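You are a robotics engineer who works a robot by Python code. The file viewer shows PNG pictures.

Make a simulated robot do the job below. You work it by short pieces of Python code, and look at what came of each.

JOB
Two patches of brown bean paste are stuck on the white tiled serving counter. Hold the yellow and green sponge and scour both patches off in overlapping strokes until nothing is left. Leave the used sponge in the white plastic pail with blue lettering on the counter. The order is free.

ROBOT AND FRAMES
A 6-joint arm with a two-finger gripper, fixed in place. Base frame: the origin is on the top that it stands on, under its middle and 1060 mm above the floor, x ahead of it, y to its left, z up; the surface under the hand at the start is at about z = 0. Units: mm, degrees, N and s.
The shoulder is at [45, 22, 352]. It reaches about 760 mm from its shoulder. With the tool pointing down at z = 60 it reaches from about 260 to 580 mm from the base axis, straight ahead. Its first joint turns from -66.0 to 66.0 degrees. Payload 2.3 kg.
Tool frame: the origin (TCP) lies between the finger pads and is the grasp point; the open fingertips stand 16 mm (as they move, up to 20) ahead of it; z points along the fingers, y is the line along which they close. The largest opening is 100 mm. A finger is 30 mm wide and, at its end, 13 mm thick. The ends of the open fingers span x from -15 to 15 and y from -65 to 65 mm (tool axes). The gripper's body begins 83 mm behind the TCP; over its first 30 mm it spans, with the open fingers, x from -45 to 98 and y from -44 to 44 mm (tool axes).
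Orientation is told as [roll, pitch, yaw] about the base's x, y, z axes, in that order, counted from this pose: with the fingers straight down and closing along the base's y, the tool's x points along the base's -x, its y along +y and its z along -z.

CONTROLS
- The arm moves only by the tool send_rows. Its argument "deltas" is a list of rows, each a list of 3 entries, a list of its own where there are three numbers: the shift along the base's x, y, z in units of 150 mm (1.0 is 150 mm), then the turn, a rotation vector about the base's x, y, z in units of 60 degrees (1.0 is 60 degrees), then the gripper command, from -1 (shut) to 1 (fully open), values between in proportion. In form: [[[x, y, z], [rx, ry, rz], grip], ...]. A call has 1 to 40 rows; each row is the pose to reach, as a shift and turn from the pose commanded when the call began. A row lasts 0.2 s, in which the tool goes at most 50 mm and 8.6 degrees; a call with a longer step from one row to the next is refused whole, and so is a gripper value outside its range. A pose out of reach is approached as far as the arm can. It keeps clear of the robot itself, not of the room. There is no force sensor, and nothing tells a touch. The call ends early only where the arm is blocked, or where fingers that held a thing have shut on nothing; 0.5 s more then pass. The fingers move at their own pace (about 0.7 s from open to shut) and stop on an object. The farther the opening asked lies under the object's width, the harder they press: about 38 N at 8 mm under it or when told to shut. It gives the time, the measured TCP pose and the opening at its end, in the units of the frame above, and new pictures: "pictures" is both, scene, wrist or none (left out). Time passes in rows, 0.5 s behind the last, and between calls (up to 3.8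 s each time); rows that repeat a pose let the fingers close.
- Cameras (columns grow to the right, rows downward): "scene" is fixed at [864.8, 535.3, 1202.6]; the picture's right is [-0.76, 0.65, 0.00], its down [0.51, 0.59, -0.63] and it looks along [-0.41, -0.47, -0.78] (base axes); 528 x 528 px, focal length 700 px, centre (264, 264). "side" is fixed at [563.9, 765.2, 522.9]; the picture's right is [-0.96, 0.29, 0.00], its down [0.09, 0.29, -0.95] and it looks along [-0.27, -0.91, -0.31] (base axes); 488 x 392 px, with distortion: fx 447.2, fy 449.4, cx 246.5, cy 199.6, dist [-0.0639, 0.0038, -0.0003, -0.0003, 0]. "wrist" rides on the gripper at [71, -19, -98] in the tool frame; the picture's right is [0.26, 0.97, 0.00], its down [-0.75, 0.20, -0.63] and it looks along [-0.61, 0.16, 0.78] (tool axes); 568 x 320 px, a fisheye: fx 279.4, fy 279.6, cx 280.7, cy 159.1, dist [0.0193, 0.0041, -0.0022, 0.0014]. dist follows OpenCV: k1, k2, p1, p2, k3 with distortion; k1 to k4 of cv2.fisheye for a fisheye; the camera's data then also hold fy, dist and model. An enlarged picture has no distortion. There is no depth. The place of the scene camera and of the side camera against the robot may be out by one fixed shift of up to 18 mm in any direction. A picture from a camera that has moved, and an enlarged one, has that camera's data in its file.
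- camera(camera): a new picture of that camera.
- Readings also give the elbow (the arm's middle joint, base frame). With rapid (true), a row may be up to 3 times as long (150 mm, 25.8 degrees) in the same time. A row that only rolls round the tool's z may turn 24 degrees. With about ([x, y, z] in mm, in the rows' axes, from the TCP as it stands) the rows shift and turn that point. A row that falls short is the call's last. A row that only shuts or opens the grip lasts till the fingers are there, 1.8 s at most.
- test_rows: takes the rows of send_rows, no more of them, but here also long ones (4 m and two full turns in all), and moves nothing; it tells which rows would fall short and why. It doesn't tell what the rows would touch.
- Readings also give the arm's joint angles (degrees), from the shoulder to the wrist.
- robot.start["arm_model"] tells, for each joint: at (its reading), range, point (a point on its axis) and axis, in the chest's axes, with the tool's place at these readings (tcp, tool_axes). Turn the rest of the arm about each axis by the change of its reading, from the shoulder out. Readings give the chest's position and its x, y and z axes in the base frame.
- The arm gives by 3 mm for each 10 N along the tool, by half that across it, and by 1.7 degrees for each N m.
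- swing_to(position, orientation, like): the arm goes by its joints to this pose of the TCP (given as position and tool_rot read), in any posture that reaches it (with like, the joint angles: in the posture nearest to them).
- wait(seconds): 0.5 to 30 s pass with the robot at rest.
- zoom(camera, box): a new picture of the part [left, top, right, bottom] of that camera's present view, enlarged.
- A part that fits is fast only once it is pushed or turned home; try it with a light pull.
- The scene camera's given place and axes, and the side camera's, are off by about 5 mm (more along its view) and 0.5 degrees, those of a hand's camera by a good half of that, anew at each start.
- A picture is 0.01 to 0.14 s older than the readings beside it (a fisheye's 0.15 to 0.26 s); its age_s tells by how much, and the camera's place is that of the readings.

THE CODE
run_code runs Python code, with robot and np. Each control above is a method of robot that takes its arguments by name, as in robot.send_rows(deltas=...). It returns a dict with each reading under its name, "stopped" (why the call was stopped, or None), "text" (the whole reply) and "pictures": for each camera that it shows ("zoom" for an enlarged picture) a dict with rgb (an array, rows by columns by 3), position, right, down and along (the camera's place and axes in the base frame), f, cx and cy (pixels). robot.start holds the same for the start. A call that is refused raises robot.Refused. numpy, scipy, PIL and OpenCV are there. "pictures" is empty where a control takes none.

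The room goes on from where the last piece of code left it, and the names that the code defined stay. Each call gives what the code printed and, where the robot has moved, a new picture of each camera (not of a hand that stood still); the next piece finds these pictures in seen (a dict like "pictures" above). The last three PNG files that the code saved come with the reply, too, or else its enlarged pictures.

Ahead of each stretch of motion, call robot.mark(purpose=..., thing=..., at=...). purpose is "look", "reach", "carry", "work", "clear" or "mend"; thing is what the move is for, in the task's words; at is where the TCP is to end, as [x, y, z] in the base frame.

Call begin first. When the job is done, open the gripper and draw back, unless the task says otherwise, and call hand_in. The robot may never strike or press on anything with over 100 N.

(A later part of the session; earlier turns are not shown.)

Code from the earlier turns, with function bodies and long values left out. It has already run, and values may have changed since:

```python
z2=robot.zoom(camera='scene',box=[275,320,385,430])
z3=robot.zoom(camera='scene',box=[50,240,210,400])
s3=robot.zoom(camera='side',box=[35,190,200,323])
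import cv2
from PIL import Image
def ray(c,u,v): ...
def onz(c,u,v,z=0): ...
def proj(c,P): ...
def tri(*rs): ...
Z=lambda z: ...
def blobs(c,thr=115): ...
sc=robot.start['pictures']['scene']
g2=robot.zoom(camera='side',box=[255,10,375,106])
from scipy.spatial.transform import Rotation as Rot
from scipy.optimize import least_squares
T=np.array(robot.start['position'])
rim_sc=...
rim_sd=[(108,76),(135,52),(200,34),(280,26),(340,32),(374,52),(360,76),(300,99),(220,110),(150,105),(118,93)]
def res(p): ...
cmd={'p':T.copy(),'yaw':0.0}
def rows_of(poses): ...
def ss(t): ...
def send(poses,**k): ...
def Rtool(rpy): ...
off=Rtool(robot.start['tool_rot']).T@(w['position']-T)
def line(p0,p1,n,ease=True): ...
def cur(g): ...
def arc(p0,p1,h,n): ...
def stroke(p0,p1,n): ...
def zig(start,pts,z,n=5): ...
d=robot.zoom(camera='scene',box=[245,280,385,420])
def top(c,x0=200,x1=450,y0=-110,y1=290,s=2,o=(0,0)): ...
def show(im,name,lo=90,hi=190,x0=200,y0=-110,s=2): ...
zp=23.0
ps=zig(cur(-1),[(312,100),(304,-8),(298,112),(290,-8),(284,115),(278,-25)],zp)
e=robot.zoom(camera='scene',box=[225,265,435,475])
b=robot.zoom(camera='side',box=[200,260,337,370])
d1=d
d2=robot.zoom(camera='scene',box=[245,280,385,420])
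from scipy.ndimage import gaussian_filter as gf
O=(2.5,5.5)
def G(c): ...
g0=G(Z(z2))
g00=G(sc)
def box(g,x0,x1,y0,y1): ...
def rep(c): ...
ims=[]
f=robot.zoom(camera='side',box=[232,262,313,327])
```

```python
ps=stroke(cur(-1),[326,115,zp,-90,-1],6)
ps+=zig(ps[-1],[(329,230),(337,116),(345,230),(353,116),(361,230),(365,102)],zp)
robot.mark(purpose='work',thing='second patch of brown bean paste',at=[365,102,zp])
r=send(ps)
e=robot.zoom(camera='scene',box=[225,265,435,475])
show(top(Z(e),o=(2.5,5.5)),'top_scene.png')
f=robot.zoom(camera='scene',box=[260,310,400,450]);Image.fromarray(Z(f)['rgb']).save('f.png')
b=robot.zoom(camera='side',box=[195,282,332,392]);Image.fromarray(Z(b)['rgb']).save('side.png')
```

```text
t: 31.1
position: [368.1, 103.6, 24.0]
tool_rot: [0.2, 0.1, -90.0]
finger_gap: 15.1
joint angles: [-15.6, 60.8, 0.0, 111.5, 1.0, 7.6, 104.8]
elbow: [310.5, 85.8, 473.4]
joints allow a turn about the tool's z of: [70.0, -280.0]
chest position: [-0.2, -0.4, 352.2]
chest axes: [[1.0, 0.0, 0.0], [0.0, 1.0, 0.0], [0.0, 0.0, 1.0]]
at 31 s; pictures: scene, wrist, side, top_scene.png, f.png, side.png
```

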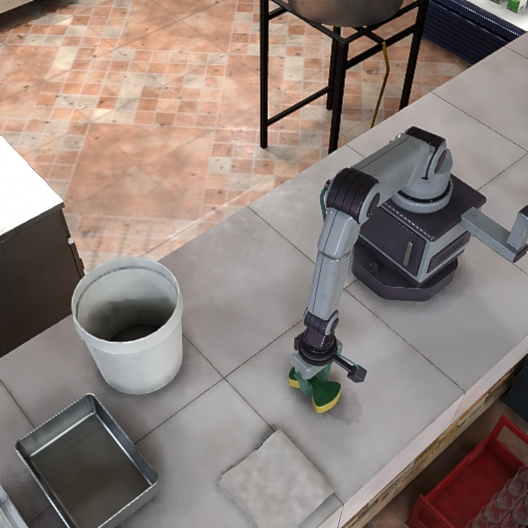

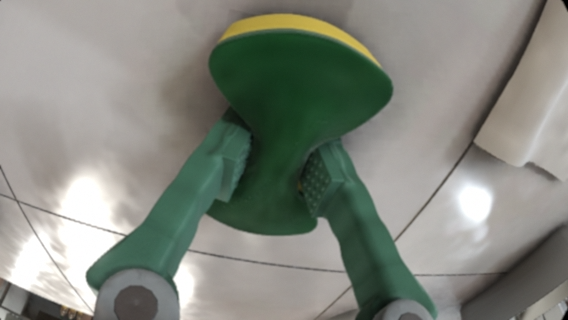

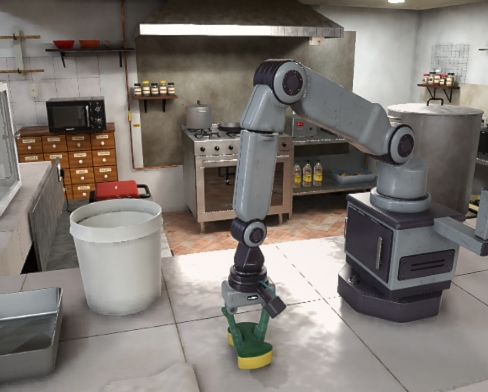

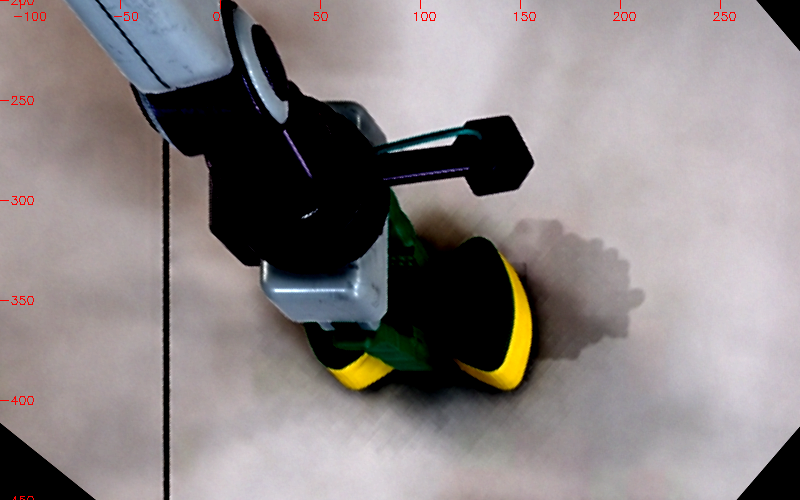

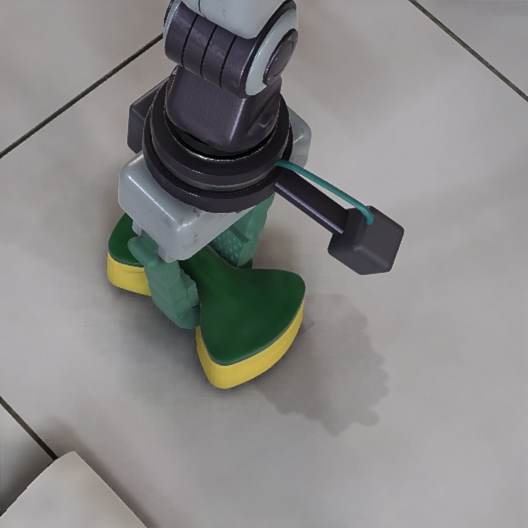

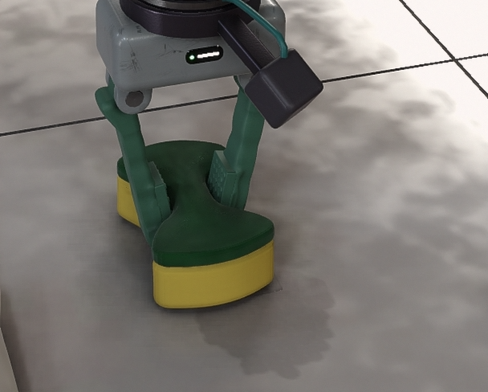

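```python
f=robot.zoom(camera='scene',box=[312,372,372,432])
b=robot.zoom(camera='side',box=[240,345,298,392])
a=robot.zoom(camera='wrist',box=[60,0,260,200])
```

```text
at 31 s; pictures: 047_zoom.png, 048_zoom.png, 049_zoom.png
```

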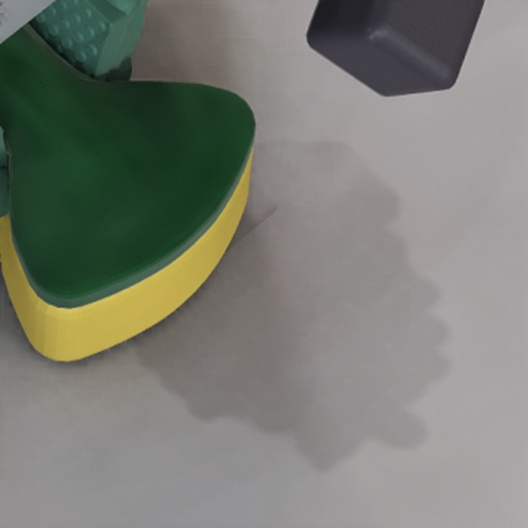

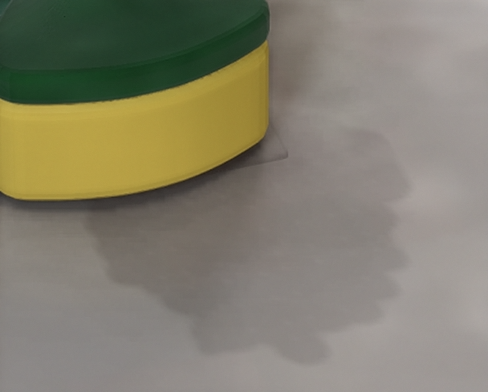

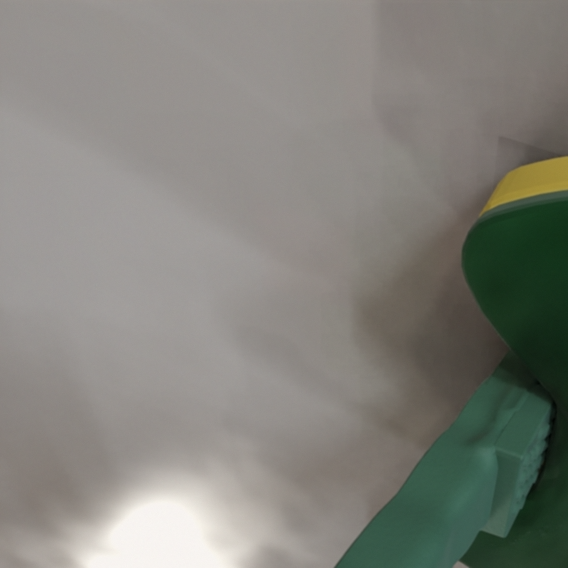

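```python
f0=f
robot.wait(seconds=12)
f=robot.zoom(camera='scene',box=[312,372,372,432])
b=robot.zoom(camera='side',box=[215,300,329,392])
a=robot.zoom(camera='wrist',box=[60,0,260,200])
for c in (Z(f0),Z(f)):
    g=G(c);print(box(g,335,350,188,198)/box(g,335,345,213,220))
```

```text
0.8869534803347703
0.9459859140081947
at 43 s; pictures: scene, wrist, side, 051_zoom.png, 052_zoom.png, 053_zoom.png
```

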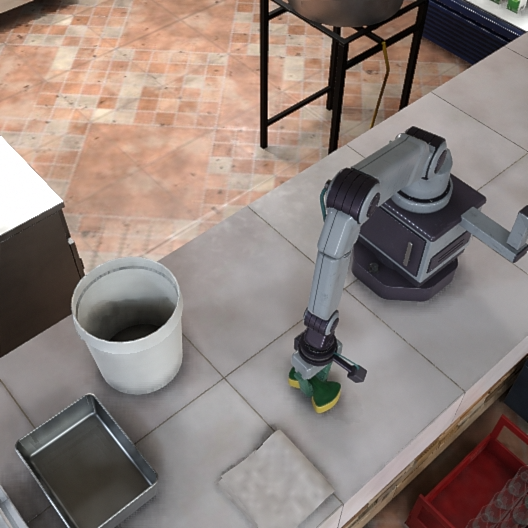

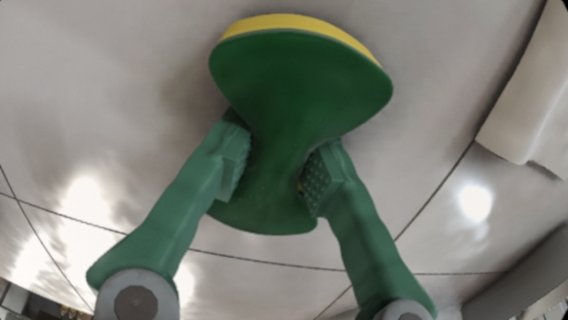

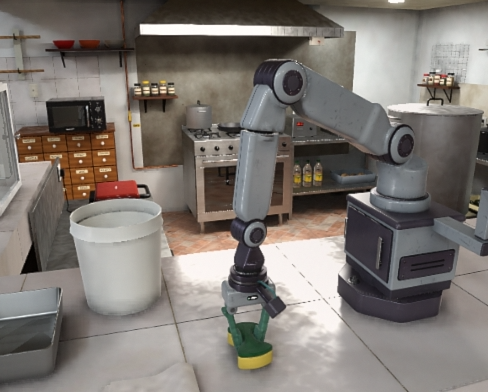

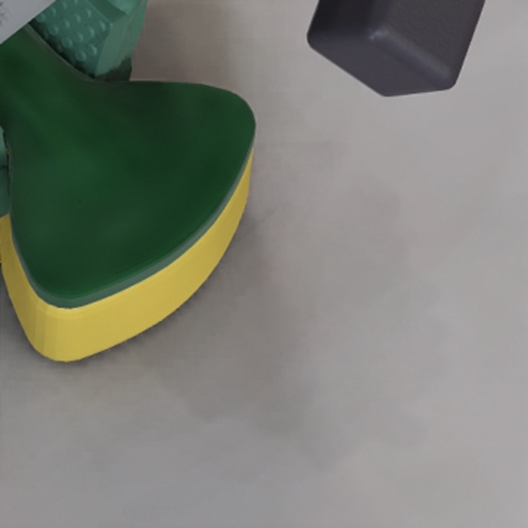

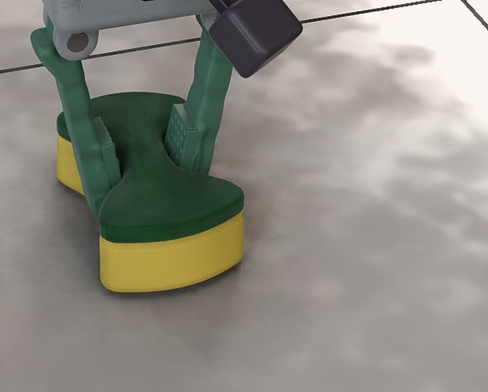

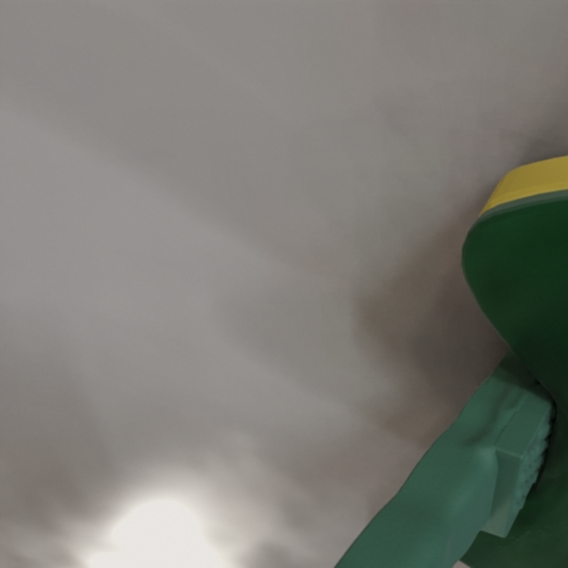

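```python
import itertools
def boxpts(lo,hi): return np.array(list(itertools.product(*zip(lo,hi))),float)
def cyl(rad,zs,n=24): return np.array([[rad*np.cos(a),rad*np.sin(a),z] for z in zs for a in np.linspace(0,2*np.pi,n,endpoint=False)])
Rc=np.array([[0.26,0.97,0],[-0.75,0.20,-0.63],[-0.61,0.16,0.78]])
parts={'cam':np.array([71,-19,-98])+boxpts([-14,-14,-27],[14,14,0])@Rc,
 'body':boxpts([-22,-44,-120],[22,44,-88]),
 'box':boxpts([-46,-20,-130],[-22,20,-85]),
 'flange':cyl(39,[-120,-135,-150]),
 'wrist':cyl(34,[-165,-180,-200,-220,-240]),
 'sponge':boxpts([-48,-31,-2],[48,31,31]),
 'fing':boxpts([-15,-55,-5],[15,55,19])}
def shifted(c,o):
    c=dict(c);c['position']=c['position']+np.array(o);return c
def overlay(c,Tp,Rm,o):
    im=c['rgb'].copy()
    for (n,p),col in zip(parts.items(),[(255,0,0),(0,255,255),(255,0,255),(255,255,0),(0,100,255),(255,128,0),(255,255,255)]):
        for u,v in proj(shifted(c,o),Tp+p@Rm.T): cv2.circle(im,(int(u),int(v)),2,col,-1)
    return im
Tn=np.array([366.5,103,23.7]);Rn=Rtool([0,0,-90])
h1=robot.zoom(camera='scene',box=[250,290,390,430]);h2=robot.zoom(camera='side',box=[150,205,368,380])
Image.fromarray(overlay(Z(h1),Tn,Rn,[2,3,-2])).save('o1.png')
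Image.fromarray(overlay(Z(h2),Tn,Rn,[4,0,-6])).save('o2.png')
Image.fromarray(overlay(Z(g2),T,Rtool([0,0,0]),[4,0,-10])).save('o3.png')
bot_sc=[(185,465),(225,497),(280,510),(335,503),(380,482),(418,442),(437,390)]
bot_sd=[(160,337),(190,358),(240,365),(300,357),(350,335),(374,303)]
def res(p):
    r=[]
    for c,pts,bt,o in ((Z(z3),rim_sc,bot_sc,[2,4,-2]),(Z(s3),rim_sd,bot_sd,[4,1,-7])):
        c=shifted(c,o)
        for q in pts:
            P=onz(c,*q,p[2]); r.append(np.hypot(P[0]-p[0],P[1]-p[1])-p[3])
        for q in bt:
            P=onz(c,*q,0); r.append(np.hypot(P[0]-p[0],P[1]-p[1])-p[4])
    return r
s=least_squares(res,[570,-170,200,90,73]); print('pail',s.x,np.std(s.fun))
```

```text
pail [ 576.24 -171.41  200.59   93.64   83.29] 1.1801761905996213
at 43 s; pictures: o1.png, o2.png, o3.png
```

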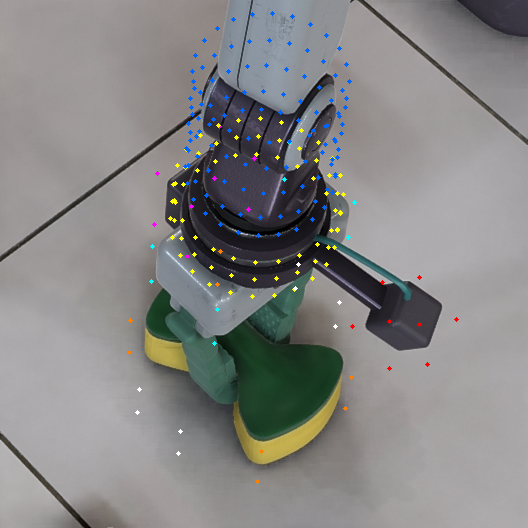

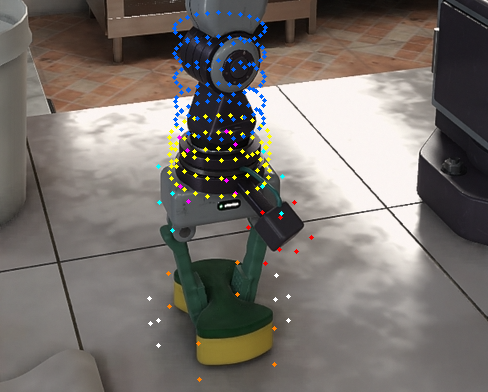

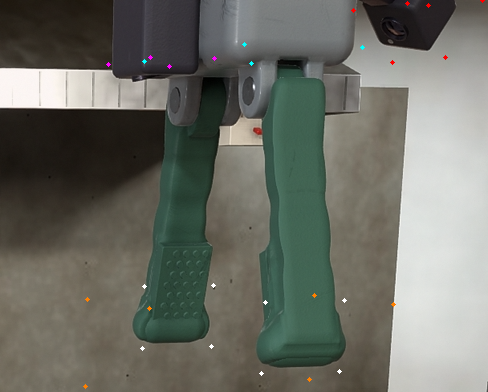

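```python
from scipy.optimize import minimize
PC=np.array([577,-170.5])
c=shifted(Z(z3),[2,4,-2])
for z in (0,5,10,20,30): print('floor',z,[round(float(np.linalg.norm(onz(c,*q,z)[:2]-s.x[:2])),1) for q in [(198,329),(240,295),(300,279),(335,279),(365,287)]])
for z in (165,170,175,180): print('ledge',z,[round(float(np.linalg.norm(onz(c,*q,z)[:2]-s.x[:2])),1) for q in [(93,240),(120,170),(200,109),(280,95),(360,111),(415,165)]])
parts['cam']=np.array([71,-19,-98])+boxpts([-12,-12,-25],[12,12,0])@Rc
parts['body']=boxpts([-22,-44,-120],[22,44,-83]);parts['box']=boxpts([-45,-20,-130],[-22,20,-83])
parts['sponge']=boxpts([-46,-29,-2],[46,29,31]);parts['fing']=boxpts([-15,-53,-5],[15,53,19])
print(parts['cam'].max(0))
allp=np.vstack(list(parts.values()));lab=sum([[n]*len(p) for n,p in parts.items()],[])
def rin(z): return 76+np.clip(z,0,175)/175*10
def clear(Tp,Rm):
    P=Tp+allp@Rm.T;rr=np.linalg.norm(P[:,:2]-PC,axis=1)
    d=rin(P[:,2])-rr;up=P[:,2]-203
    return np.where(up>0,np.hypot(np.maximum(d,0),np.maximum(up,0)),d)
def wd(Tp,Rm):
    W=Tp-213*Rm[:,2];return np.hypot(np.hypot(*W[:2])-50,W[2]-352)
def mk(v,yaw,low):
    Rm=Rot.from_rotvec([v[2],v[3],0],degrees=True).as_matrix()@Rtool([0,0,yaw])
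    z=low-(parts['sponge']@Rm.T)[:,2].min()
    return np.array([v[0],v[1],z]),Rm
for low in (10,):
  for yaw in (-60,-90,-110,-130,-150,-170,-180):
    def cost(v):
        Tp,Rm=mk(v,yaw,low)
        return -clear(Tp,Rm).min()+max(0,wd(Tp,Rm)-536)+0.05*np.hypot(v[2],v[3])
    best=min((minimize(cost,[PC[0]+np.random.randn()*10,PC[1]+np.random.randn()*10,np.random.randn()*4,-8+np.random.randn()*4],method='Nelder-Mead') for _ in range(8)),key=lambda b:b.fun)
    Tp,Rm=mk(best.x,yaw,low);cl=clear(Tp,Rm)
    print(low,yaw,Tp,best.x[2:],round(cl.min(),1),round(wd(Tp,Rm)),{n:round(min(x for x,l in zip(cl,lab) if l==n)) for n in parts})
```

```text
floor 0 [78.9, 79.6, 78.2, 78.7, 78.5]
floor 5 [76.2, 76.2, 74.7, 75.6, 75.9]
floor 10 [73.5, 72.8, 71.3, 72.5, 73.3]
floor 20 [68.4, 66.1, 64.4, 66.4, 68.4]
floor 30 [63.6, 59.4, 57.6, 60.4, 63.8]
ledge 165 [90.2, 91.8, 94.1, 93.3, 94.4, 92.5]
ledge 170 [88.9, 88.8, 90.0, 89.4, 91.6, 91.5]
ledge 175 [87.8, 85.9, 85.8, 85.4, 88.8, 90.7]
ledge 180 [86.9, 83.1, 81.7, 81.5, 86.1, 90.0]
[ 98.37  -4.96 -90.44]
10 -60 [ 597.34 -188.76   51.25] [  2.34 -14.86] -8.3 536 {'cam': -8, 'body': 11, 'box': 13, 'flange': 17, 'wrist': 20, 'sponge': -8, 'fing': 2}
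10 -90 [ 581.66 -191.39   49.07] [  3.82 -11.34] 1.2 536 {'cam': 1, 'body': 5, 'box': 1, 'flange': 8, 'wrist': 10, 'sponge': 1, 'fing': 8}
10 -110 [ 585.15 -183.66   51.89] [  4.95 -11.85] 7.0 536 {'cam': 7, 'body': 15, 'box': 7, 'flange': 13, 'wrist': 16, 'sponge': 8, 'fing': 7}
10 -130 [ 585.44 -177.72   52.61] [  6.44 -11.86] 10.5 536 {'cam': 11, 'body': 20, 'box': 11, 'flange': 15, 'wrist': 17, 'sponge': 12, 'fing': 11}
10 -150 [ 582.01 -179.56   50.3 ] [  4.14 -10.69] 10.9 535 {'cam': 11, 'body': 17, 'box': 11, 'flange': 18, 'wrist': 20, 'sponge': 13, 'fing': 12}
10 -170 [ 584.29 -170.96   52.76] [  4.8  -14.06] 11.3 523 {'cam': 11, 'body': 18, 'box': 11, 'flange': 16, 'wrist': 17, 'sponge': 11, 'fing': 18}
10 -180 [ 562.17 -171.15   45.97] [ 2.74 -4.64] 10.7 533 {'cam': 11, 'body': 17, 'box': 11, 'flange': 19, 'wrist': 23, 'sponge': 11, 'fing': 17}
at 43 s; pictures: none, as the robot has not moved
```

```python
from scipy.spatial.transform import Slerp
F=np.diag([-1,1,-1.])
cmd['R']=Rot.from_euler('z',cmd['yaw'],degrees=True)
def rows2(poses): return [[list((np.array(p)-cmd['p'])/150),list((R*cmd['R'].inv()).as_rotvec(degrees=True)/60),float(g)] for p,R,g in poses]
def send2(poses):
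    r=robot.send_rows(deltas=rows2(poses));cmd['p']=np.array(poses[-1][0],float);cmd['R']=poses[-1][1];print(r['text']);return r
Rp=Rot.from_rotvec([4.8,-11.5,0],degrees=True)*Rot.from_euler('z',-145,degrees=True)
def bez(B,n):
    B=np.array(B,float);t=np.linspace(0,1,400)[:,None]
    C=(1-t)**3*B[0]+3*(1-t)**2*t*B[1]+3*(1-t)*t*t*B[2]+t**3*B[3]
    L=np.r_[0,np.cumsum(np.linalg.norm(np.diff(C,axis=0),axis=1))]
    return [np.array([np.interp(ss(i/n)*L[-1],L,C[:,k]) for k in range(3)]) for i in range(1,n+1)]
hover=np.array([568,-172,268.])
n=17;pts=bez([cmd['p'],[365,102,230],[470,-50,345],hover],n)
sl=Slerp([0,1],Rot.concatenate([cmd['R'],Rp]))
ps=[(p,sl(ss(np.clip((i+1-2)/(n-3),0,1))),-1) for i,p in enumerate(pts)]
for p,R,g in ps:
    P=p+allp@(R.as_matrix()@F).T;rr_=np.linalg.norm(P[:,:2]-PC,axis=1)
    print(p,round(np.hypot(np.maximum(rr_-96,0),np.maximum(P[:,2]-203,0)).min()),round(wd(p,R.as_matrix()@F)))
t=robot.test_rows(deltas=rows2(ps+[([581,-177,150],Rp,-1),([583,-178,48],Rp,-1)]));print(t['text'])
if 'every row' in t['text']:
    robot.mark(purpose='carry',thing='used sponge to the white plastic pail',at=[583,-178,50])
    r=send2(ps)
    e=robot.zoom(camera='scene',box=[245,280,415,450])
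    b=robot.zoom(camera='side',box=[200,290,327,392])
```

```text
[365.02 101.97  28.05] 195 347
[365.31 101.55  42.37] 195 343
[366.47  99.87  64.63] 193 338
[369.34  95.75  93.36] 188 332
[374.85  87.87 126.71] 179 331
[383.84  75.06 162.46] 165 334
[396.88  56.62 198.01] 143 344
[414.03  32.59 230.56] 112 362
[434.76   3.84 257.58] 83 384
[457.94 -27.94 277.17] 65 410
[482.06 -60.52 288.51] 53 436
[505.4  -91.58 292.04] 52 460
[ 526.41 -119.07  289.41] 48 481
[ 543.86 -141.55  283.1 ] 39 499
[ 556.95 -158.16  275.86] 32 512
[ 565.15 -168.45  270.18] 26 520
[ 568. -172.  268.] 24 524
every row is in reach
t: 47.0
position: [570.3, -173.7, 269.4]
tool_rot: [2.7, 11.9, -144.6]
finger_gap: 15.3
joint angles: [19.9, 58.8, 0.0, 38.9, 8.6, 73.5, 123.2]
elbow: [298.6, -108.3, 484.4]
joints allow a turn about the tool's z of: [50.0, -290.0]
chest position: [-0.2, -0.4, 352.2]
chest axes: [[1.0, 0.0, 0.0], [0.0, 1.0, 0.0], [0.0, 0.0, 1.0]]
at 47 s; pictures: scene, wrist, side, 059_zoom.png, 060_zoom.png
```

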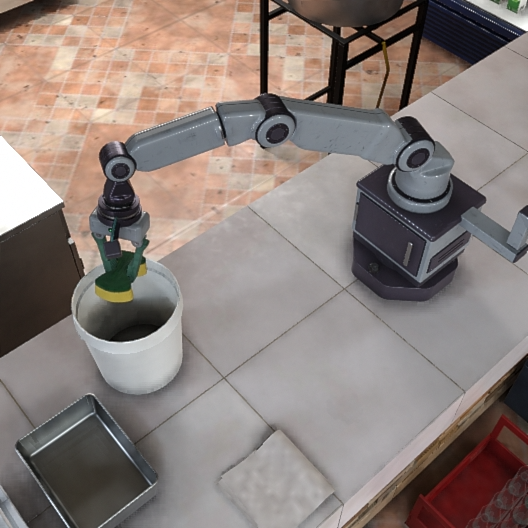

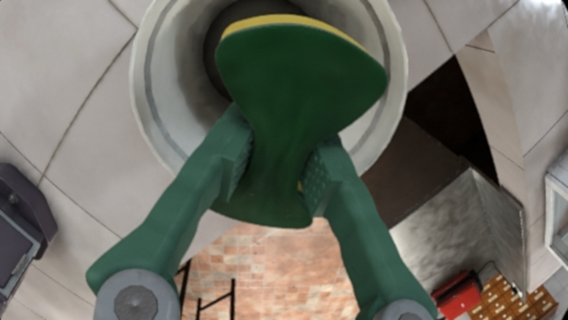

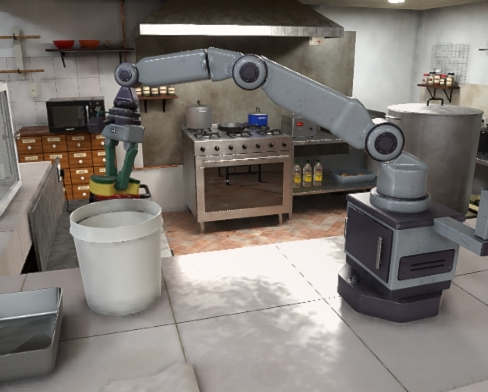

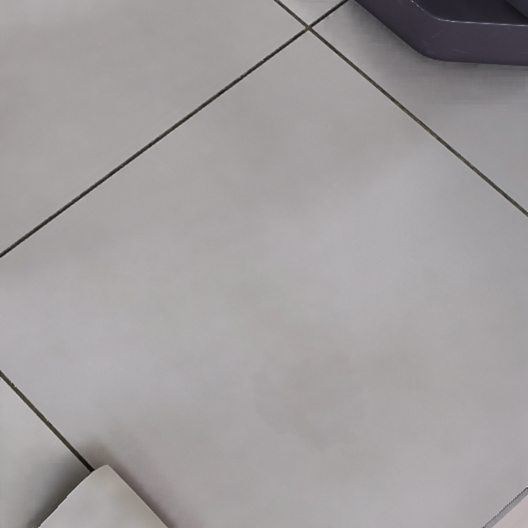

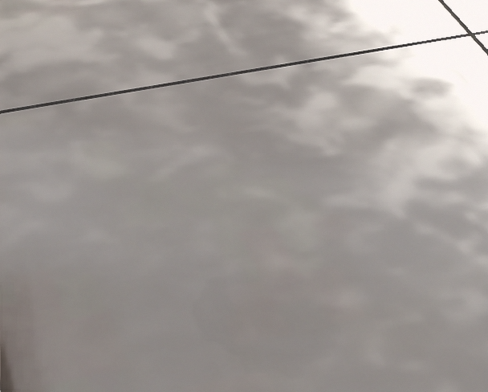

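```python
e2=robot.zoom(camera='scene',box=[275,320,385,430])
show(top(Z(e),o=O),'top_scene.png',130,190)
wc=robot.camera(camera='wrist')['pictures']['wrist']
print(wc['position']-Rtool(r['tool_rot'])@off)
im=cv2.resize(wc['rgb'],None,fx=2.5,fy=2.5,interpolation=cv2.INTER_CUBIC)
for rad,z,col in ((93.6,200.6,(255,0,0)),(86,175,(0,0,255)),(76,4,(255,255,0))):
    for u,v in proj(wc,cyl(rad,[z],60)+[*PC,0]): cv2.circle(im,(int(u*2.5),int(v*2.5)),2,col,-1)
Image.fromarray(im[:600,250:1150]).save('w.png')
h=robot.zoom(camera='scene',box=[30,170,230,370])
Image.fromarray(overlay(Z(h),np.array(r['position']),Rtool(r['tool_rot']),[2,4,-2])).save('h.png')
```

```text
[ 569.69 -174.95  268.97]
at 47 s; pictures: top_scene.png, w.png, h.png
```

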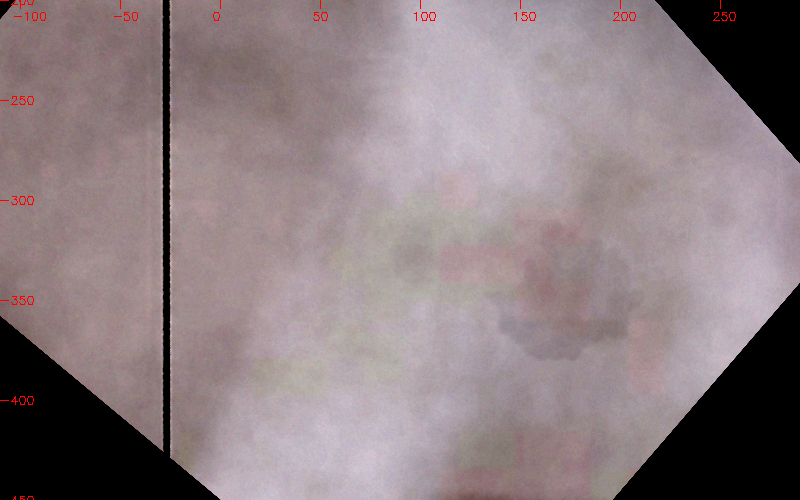

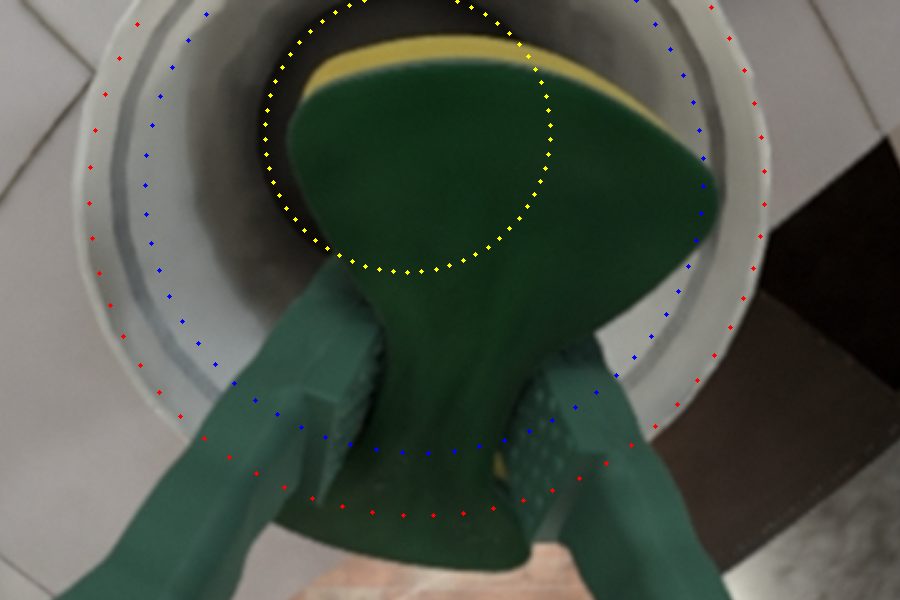

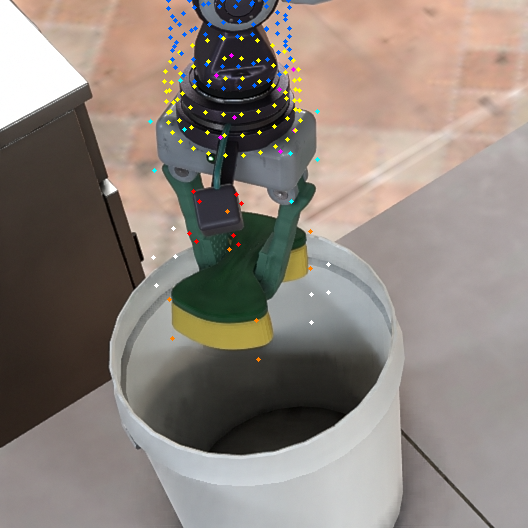

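```python
def fitc(pts,z):
    P=np.array([onz(wc,(u+250)/2.5,v/2.5,z)[:2] for u,v in pts])
    q=least_squares(lambda p:np.linalg.norm(P-p[:2],axis=1)-p[2],[577,-170,90]);return q.x,np.std(q.fun)
for z in (197,201,205): print('rim',z,fitc([(75,200),(95,70),(130,0),(100,335),(190,440),(771,170),(750,50),(755,300),(660,430)],z))
for z in (172,176,180): print('ledge',z,fitc([(128,200),(140,90),(180,20),(150,290),(222,388),(708,130),(690,40),(700,270),(640,370)],z))
print('floor',fitc([(258,130),(275,65),(320,15),(275,200)],4))
q=robot.wait(seconds=7);print(q['text'])
e=robot.zoom(camera='scene',box=[245,280,415,450])
show(top(Z(e),o=O),'top_scene.png',130,190)
h=robot.zoom(camera='side',box=[20,100,220,260])
Image.fromarray(overlay(Z(h),np.array(r['position']),Rtool(r['tool_rot']),[4,1,-7])).save('h.png')
```

```text
rim 197 (array([ 576.23, -170.24,   99.69]), np.float64(0.9322500395395775))
rim 201 (array([ 576.65, -169.29,   97.49]), np.float64(0.9116592048727638))
rim 205 (array([ 577.07, -168.34,   95.29]), np.float64(0.8910683702059532))
ledge 172 (array([ 577.03, -170.12,   92.42]), np.float64(1.0442277203969466))
ledge 176 (array([ 577.39, -169.29,   90.63]), np.float64(1.0239612920534706))
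ledge 180 (array([ 577.74, -168.45,   88.83]), np.float64(1.003694863710017))
floor (array([ 576.12, -168.89,   78.03]), np.float64(0.05514474608326268))
t: 54.0
position: [570.3, -173.3, 269.4]
tool_rot: [2.7, 11.9, -144.6]
finger_gap: 15.3
joint angles: [19.9, 58.8, 0.0, 38.9, 8.6, 73.4, 123.2]
elbow: [298.6, -108.3, 484.4]
chest position: [-0.2, -0.4, 352.2]
chest axes: [[1.0, 0.0, 0.0], [0.0, 1.0, 0.0], [0.0, 0.0, 1.0]]
at 54 s; pictures: scene, wrist, side, top_scene.png, h.png
```

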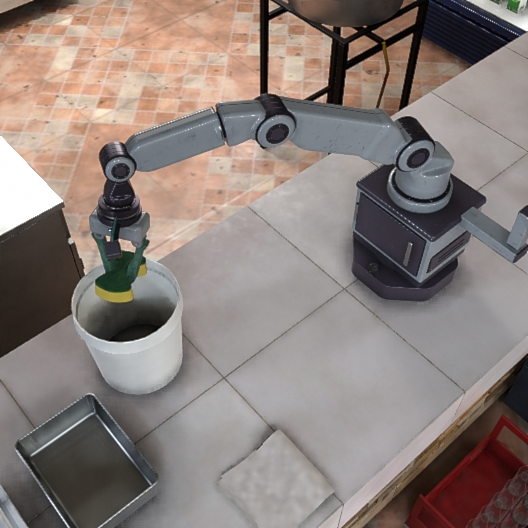

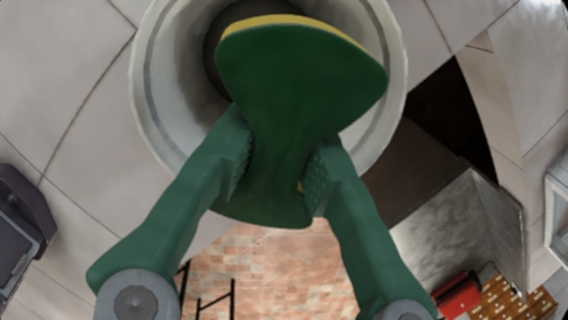

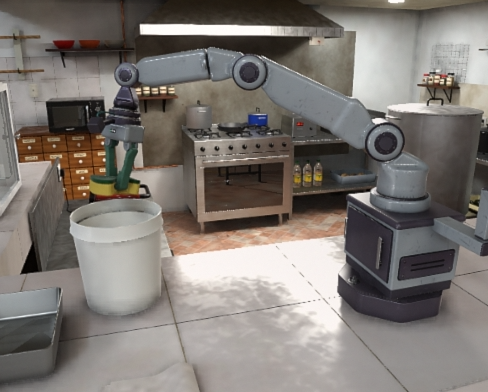

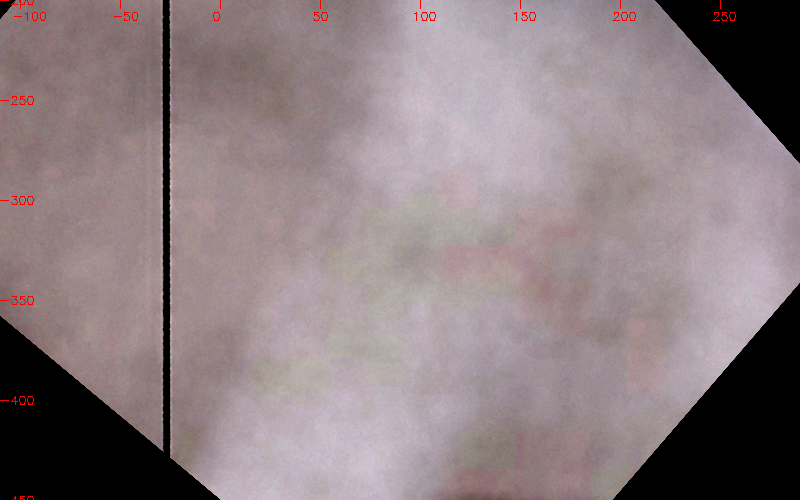

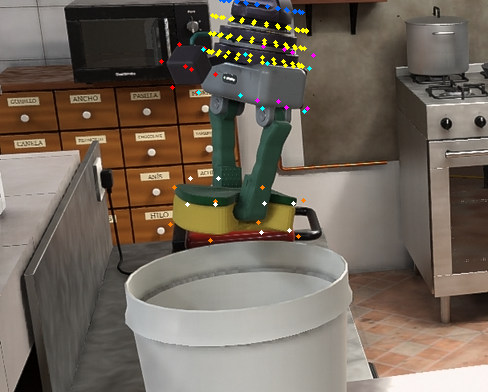

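```python
PC=np.array([577,-169.7]);Rm=Rp.as_matrix()@F
for z in (230,200,170,140,110,80,47):
    b_=minimize(lambda v:-clear(np.array([*v,z]),Rm).min(),[580,-176],method='Nelder-Mead')
    print(z,b_.x,-round(b_.fun,1),round(wd(np.array([*b_.x,z]),Rm)))
bias=np.array([1.8,-1.8,0.5])
end=np.array([*b_.x,47])-bias
pts=bez([cmd['p'],[end[0]-2,end[1],215],[end[0],end[1],170],end],12)
cl=[round(clear(p+bias,Rm).min(),1) for p in pts];print(end,cl)
ps=[(p,Rp,-1) for p in pts]
t=robot.test_rows(deltas=rows2(ps));print(t['text'])
if 'every row' in t['text'] and min(cl)>8:
    robot.mark(purpose='carry',thing='used sponge into the white plastic pail',at=[float(x) for x in end])
    r=send2(ps)
    h=robot.zoom(camera='scene',box=[40,220,230,410])
```

```text
230 [ 572.92 -171.84] 31.5 520
200 [ 574.15 -171.28] 29.4 517
170 [ 573.82 -170.93] 28.3 515
140 [ 577.66 -168.28] 22.5 517
110 [ 577.75 -169.98] 20.9 518
80 [ 585.02 -178.69] 11.2 531
47 [ 583.92 -177.86] 10.7 535
[ 582.12 -176.06   46.5 ] [np.float64(38.0), np.float64(32.5), np.float64(28.3), np.float64(23.1), np.float64(21.0), np.float64(18.2), np.float64(16.0), np.float64(14.2), np.float64(11.2), np.float64(10.9), np.float64(10.9), np.float64(10.7)]
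every row is in reach
t: 56.6
position: [580.5, -178.0, 46.7]
tool_rot: [2.7, 11.9, -144.6]
finger_gap: 15.3
joint angles: [19.8, 85.9, 0.0, 32.5, 10.3, 53.0, 119.5]
elbow: [326.9, -116.8, 346.5]
joints allow a turn about the tool's z of: [50.0, -290.0]
chest position: [-0.2, -0.4, 352.2]
chest axes: [[1.0, 0.0, 0.0], [0.0, 1.0, 0.0], [0.0, 0.0, 1.0]]
at 57 s; pictures: scene, wrist, side, 071_zoom.png
```

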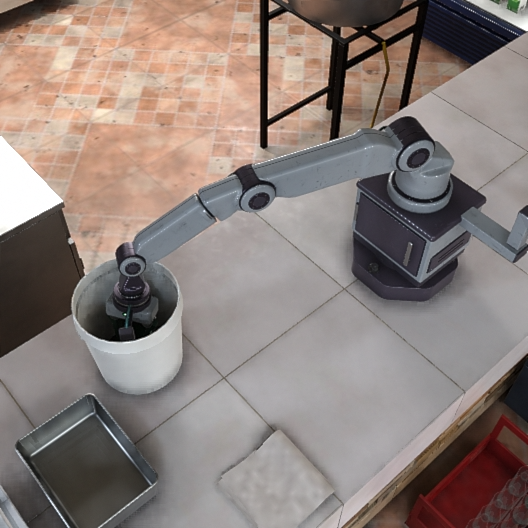

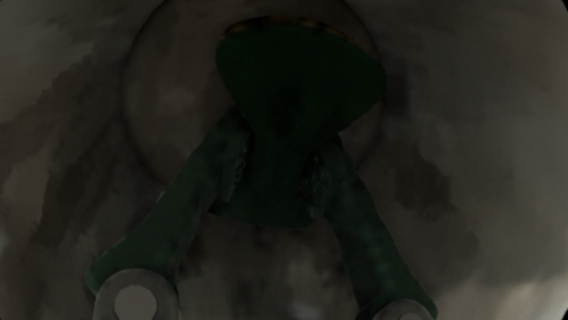

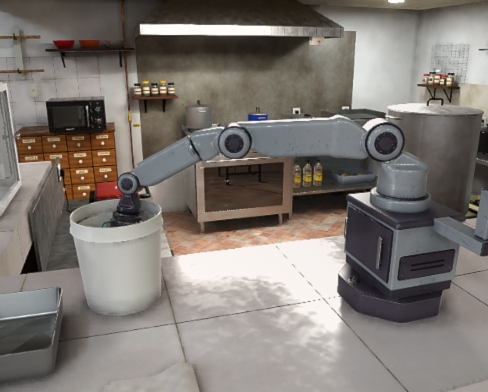

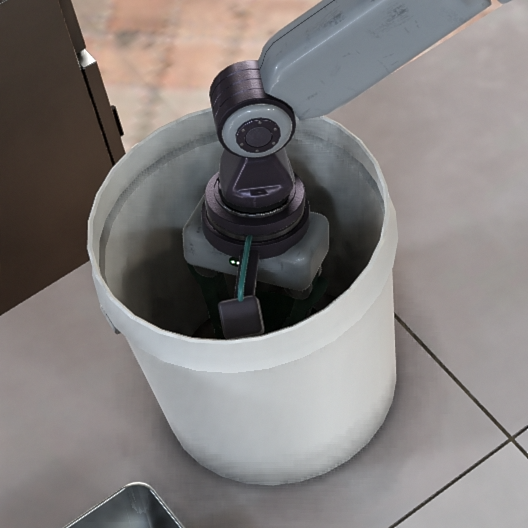

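```python
fin=np.array([548,-168,310.])
pts=bez([cmd['p'],[end[0]+1,end[1],190],[end[0]-2,end[1],245],fin],12)
ps=[(p,Rp,0.58 if p[2]<270 else 1.0) for p in pts]
cl=[round(float(clear(p+bias,Rm).min()),1) for p in pts];print(cl)
t=robot.test_rows(deltas=rows2(ps));print(t['text'])
if 'every row' in t['text'] and min(cl)>8:
    robot.mark(purpose='clear',thing='used sponge in the white plastic pail',at=[float(x) for x in fin])
    r=send2([(cmd['p'],Rp,0.58)])
    if r['finger_gap']>72:
        r=send2(ps)
        a=robot.zoom(camera='wrist',box=[150,0,390,170])
        h=robot.zoom(camera='scene',box=[50,240,210,400])
        e=robot.zoom(camera='scene',box=[245,280,415,450])
```

```text
[10.8, 10.8, 12.1, 14.7, 17.1, 20.4, 23.7, 30.3, 39.1, 52.2, 63.1, 67.2]
every row is in reach
t: 57.4
position: [580.6, -177.9, 46.9]
tool_rot: [2.7, 11.9, -144.6]
finger_gap: 79.6
joint angles: [19.8, 85.9, 0.0, 32.5, 10.3, 52.9, 119.5]
elbow: [325.6, -120.8, 346.9]
joints allow a turn about the tool's z of: [50.0, -290.0]
chest position: [-0.2, -0.4, 352.2]
chest axes: [[1.0, 0.0, 0.0], [0.0, 1.0, 0.0], [0.0, 0.0, 1.0]]
t: 60.2
position: [549.7, -170.8, 309.0]
tool_rot: [2.8, 11.9, -144.5]
finger_gap: 100.0
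joint angles: [20.2, 50.4, 0.0, 46.8, 8.6, 73.9, 122.9]
elbow: [277.7, -103.6, 521.6]
joints allow a turn about the tool's z of: [50.0, -290.0]
chest position: [-0.2, -0.4, 352.2]
chest axes: [[1.0, 0.0, 0.0], [0.0, 1.0, 0.0], [0.0, 0.0, 1.0]]
at 60 s; pictures: scene, wrist, side, 076_zoom.png, 077_zoom.png, 078_zoom.png
```

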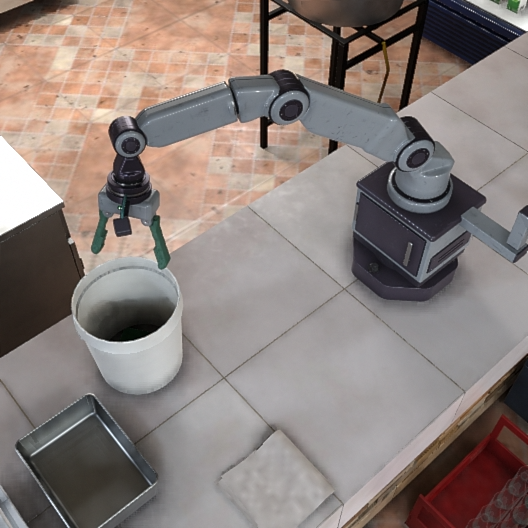

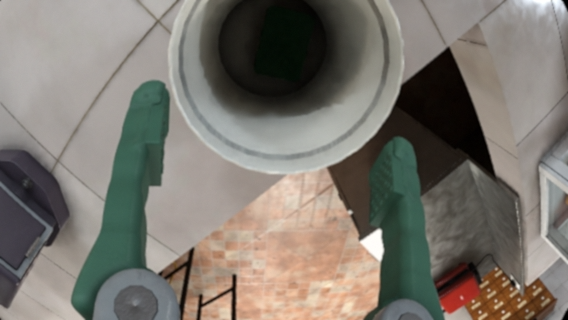

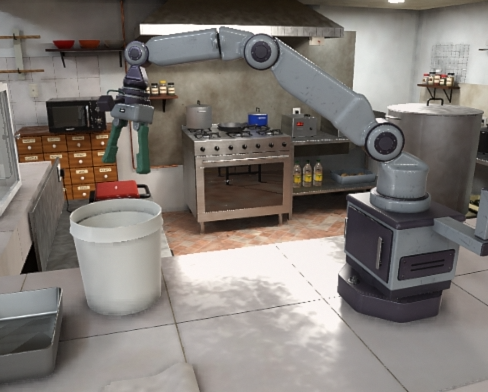

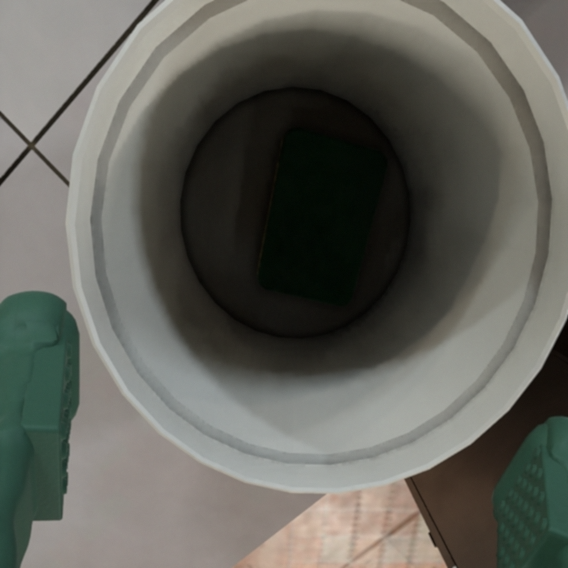

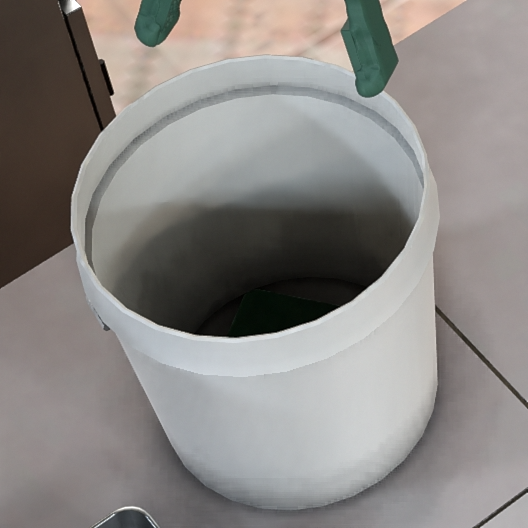

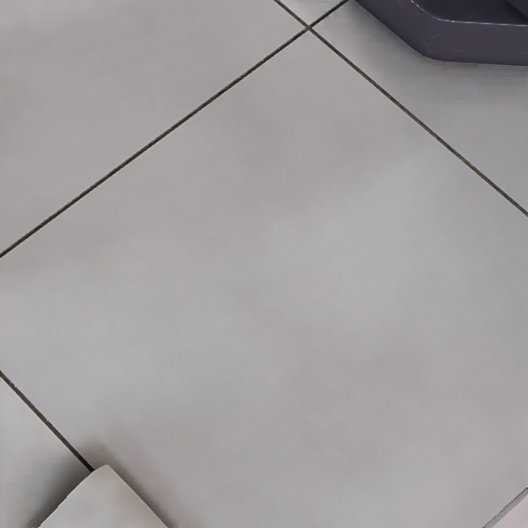

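Request:
hand_in()

```text
Handed in.
```

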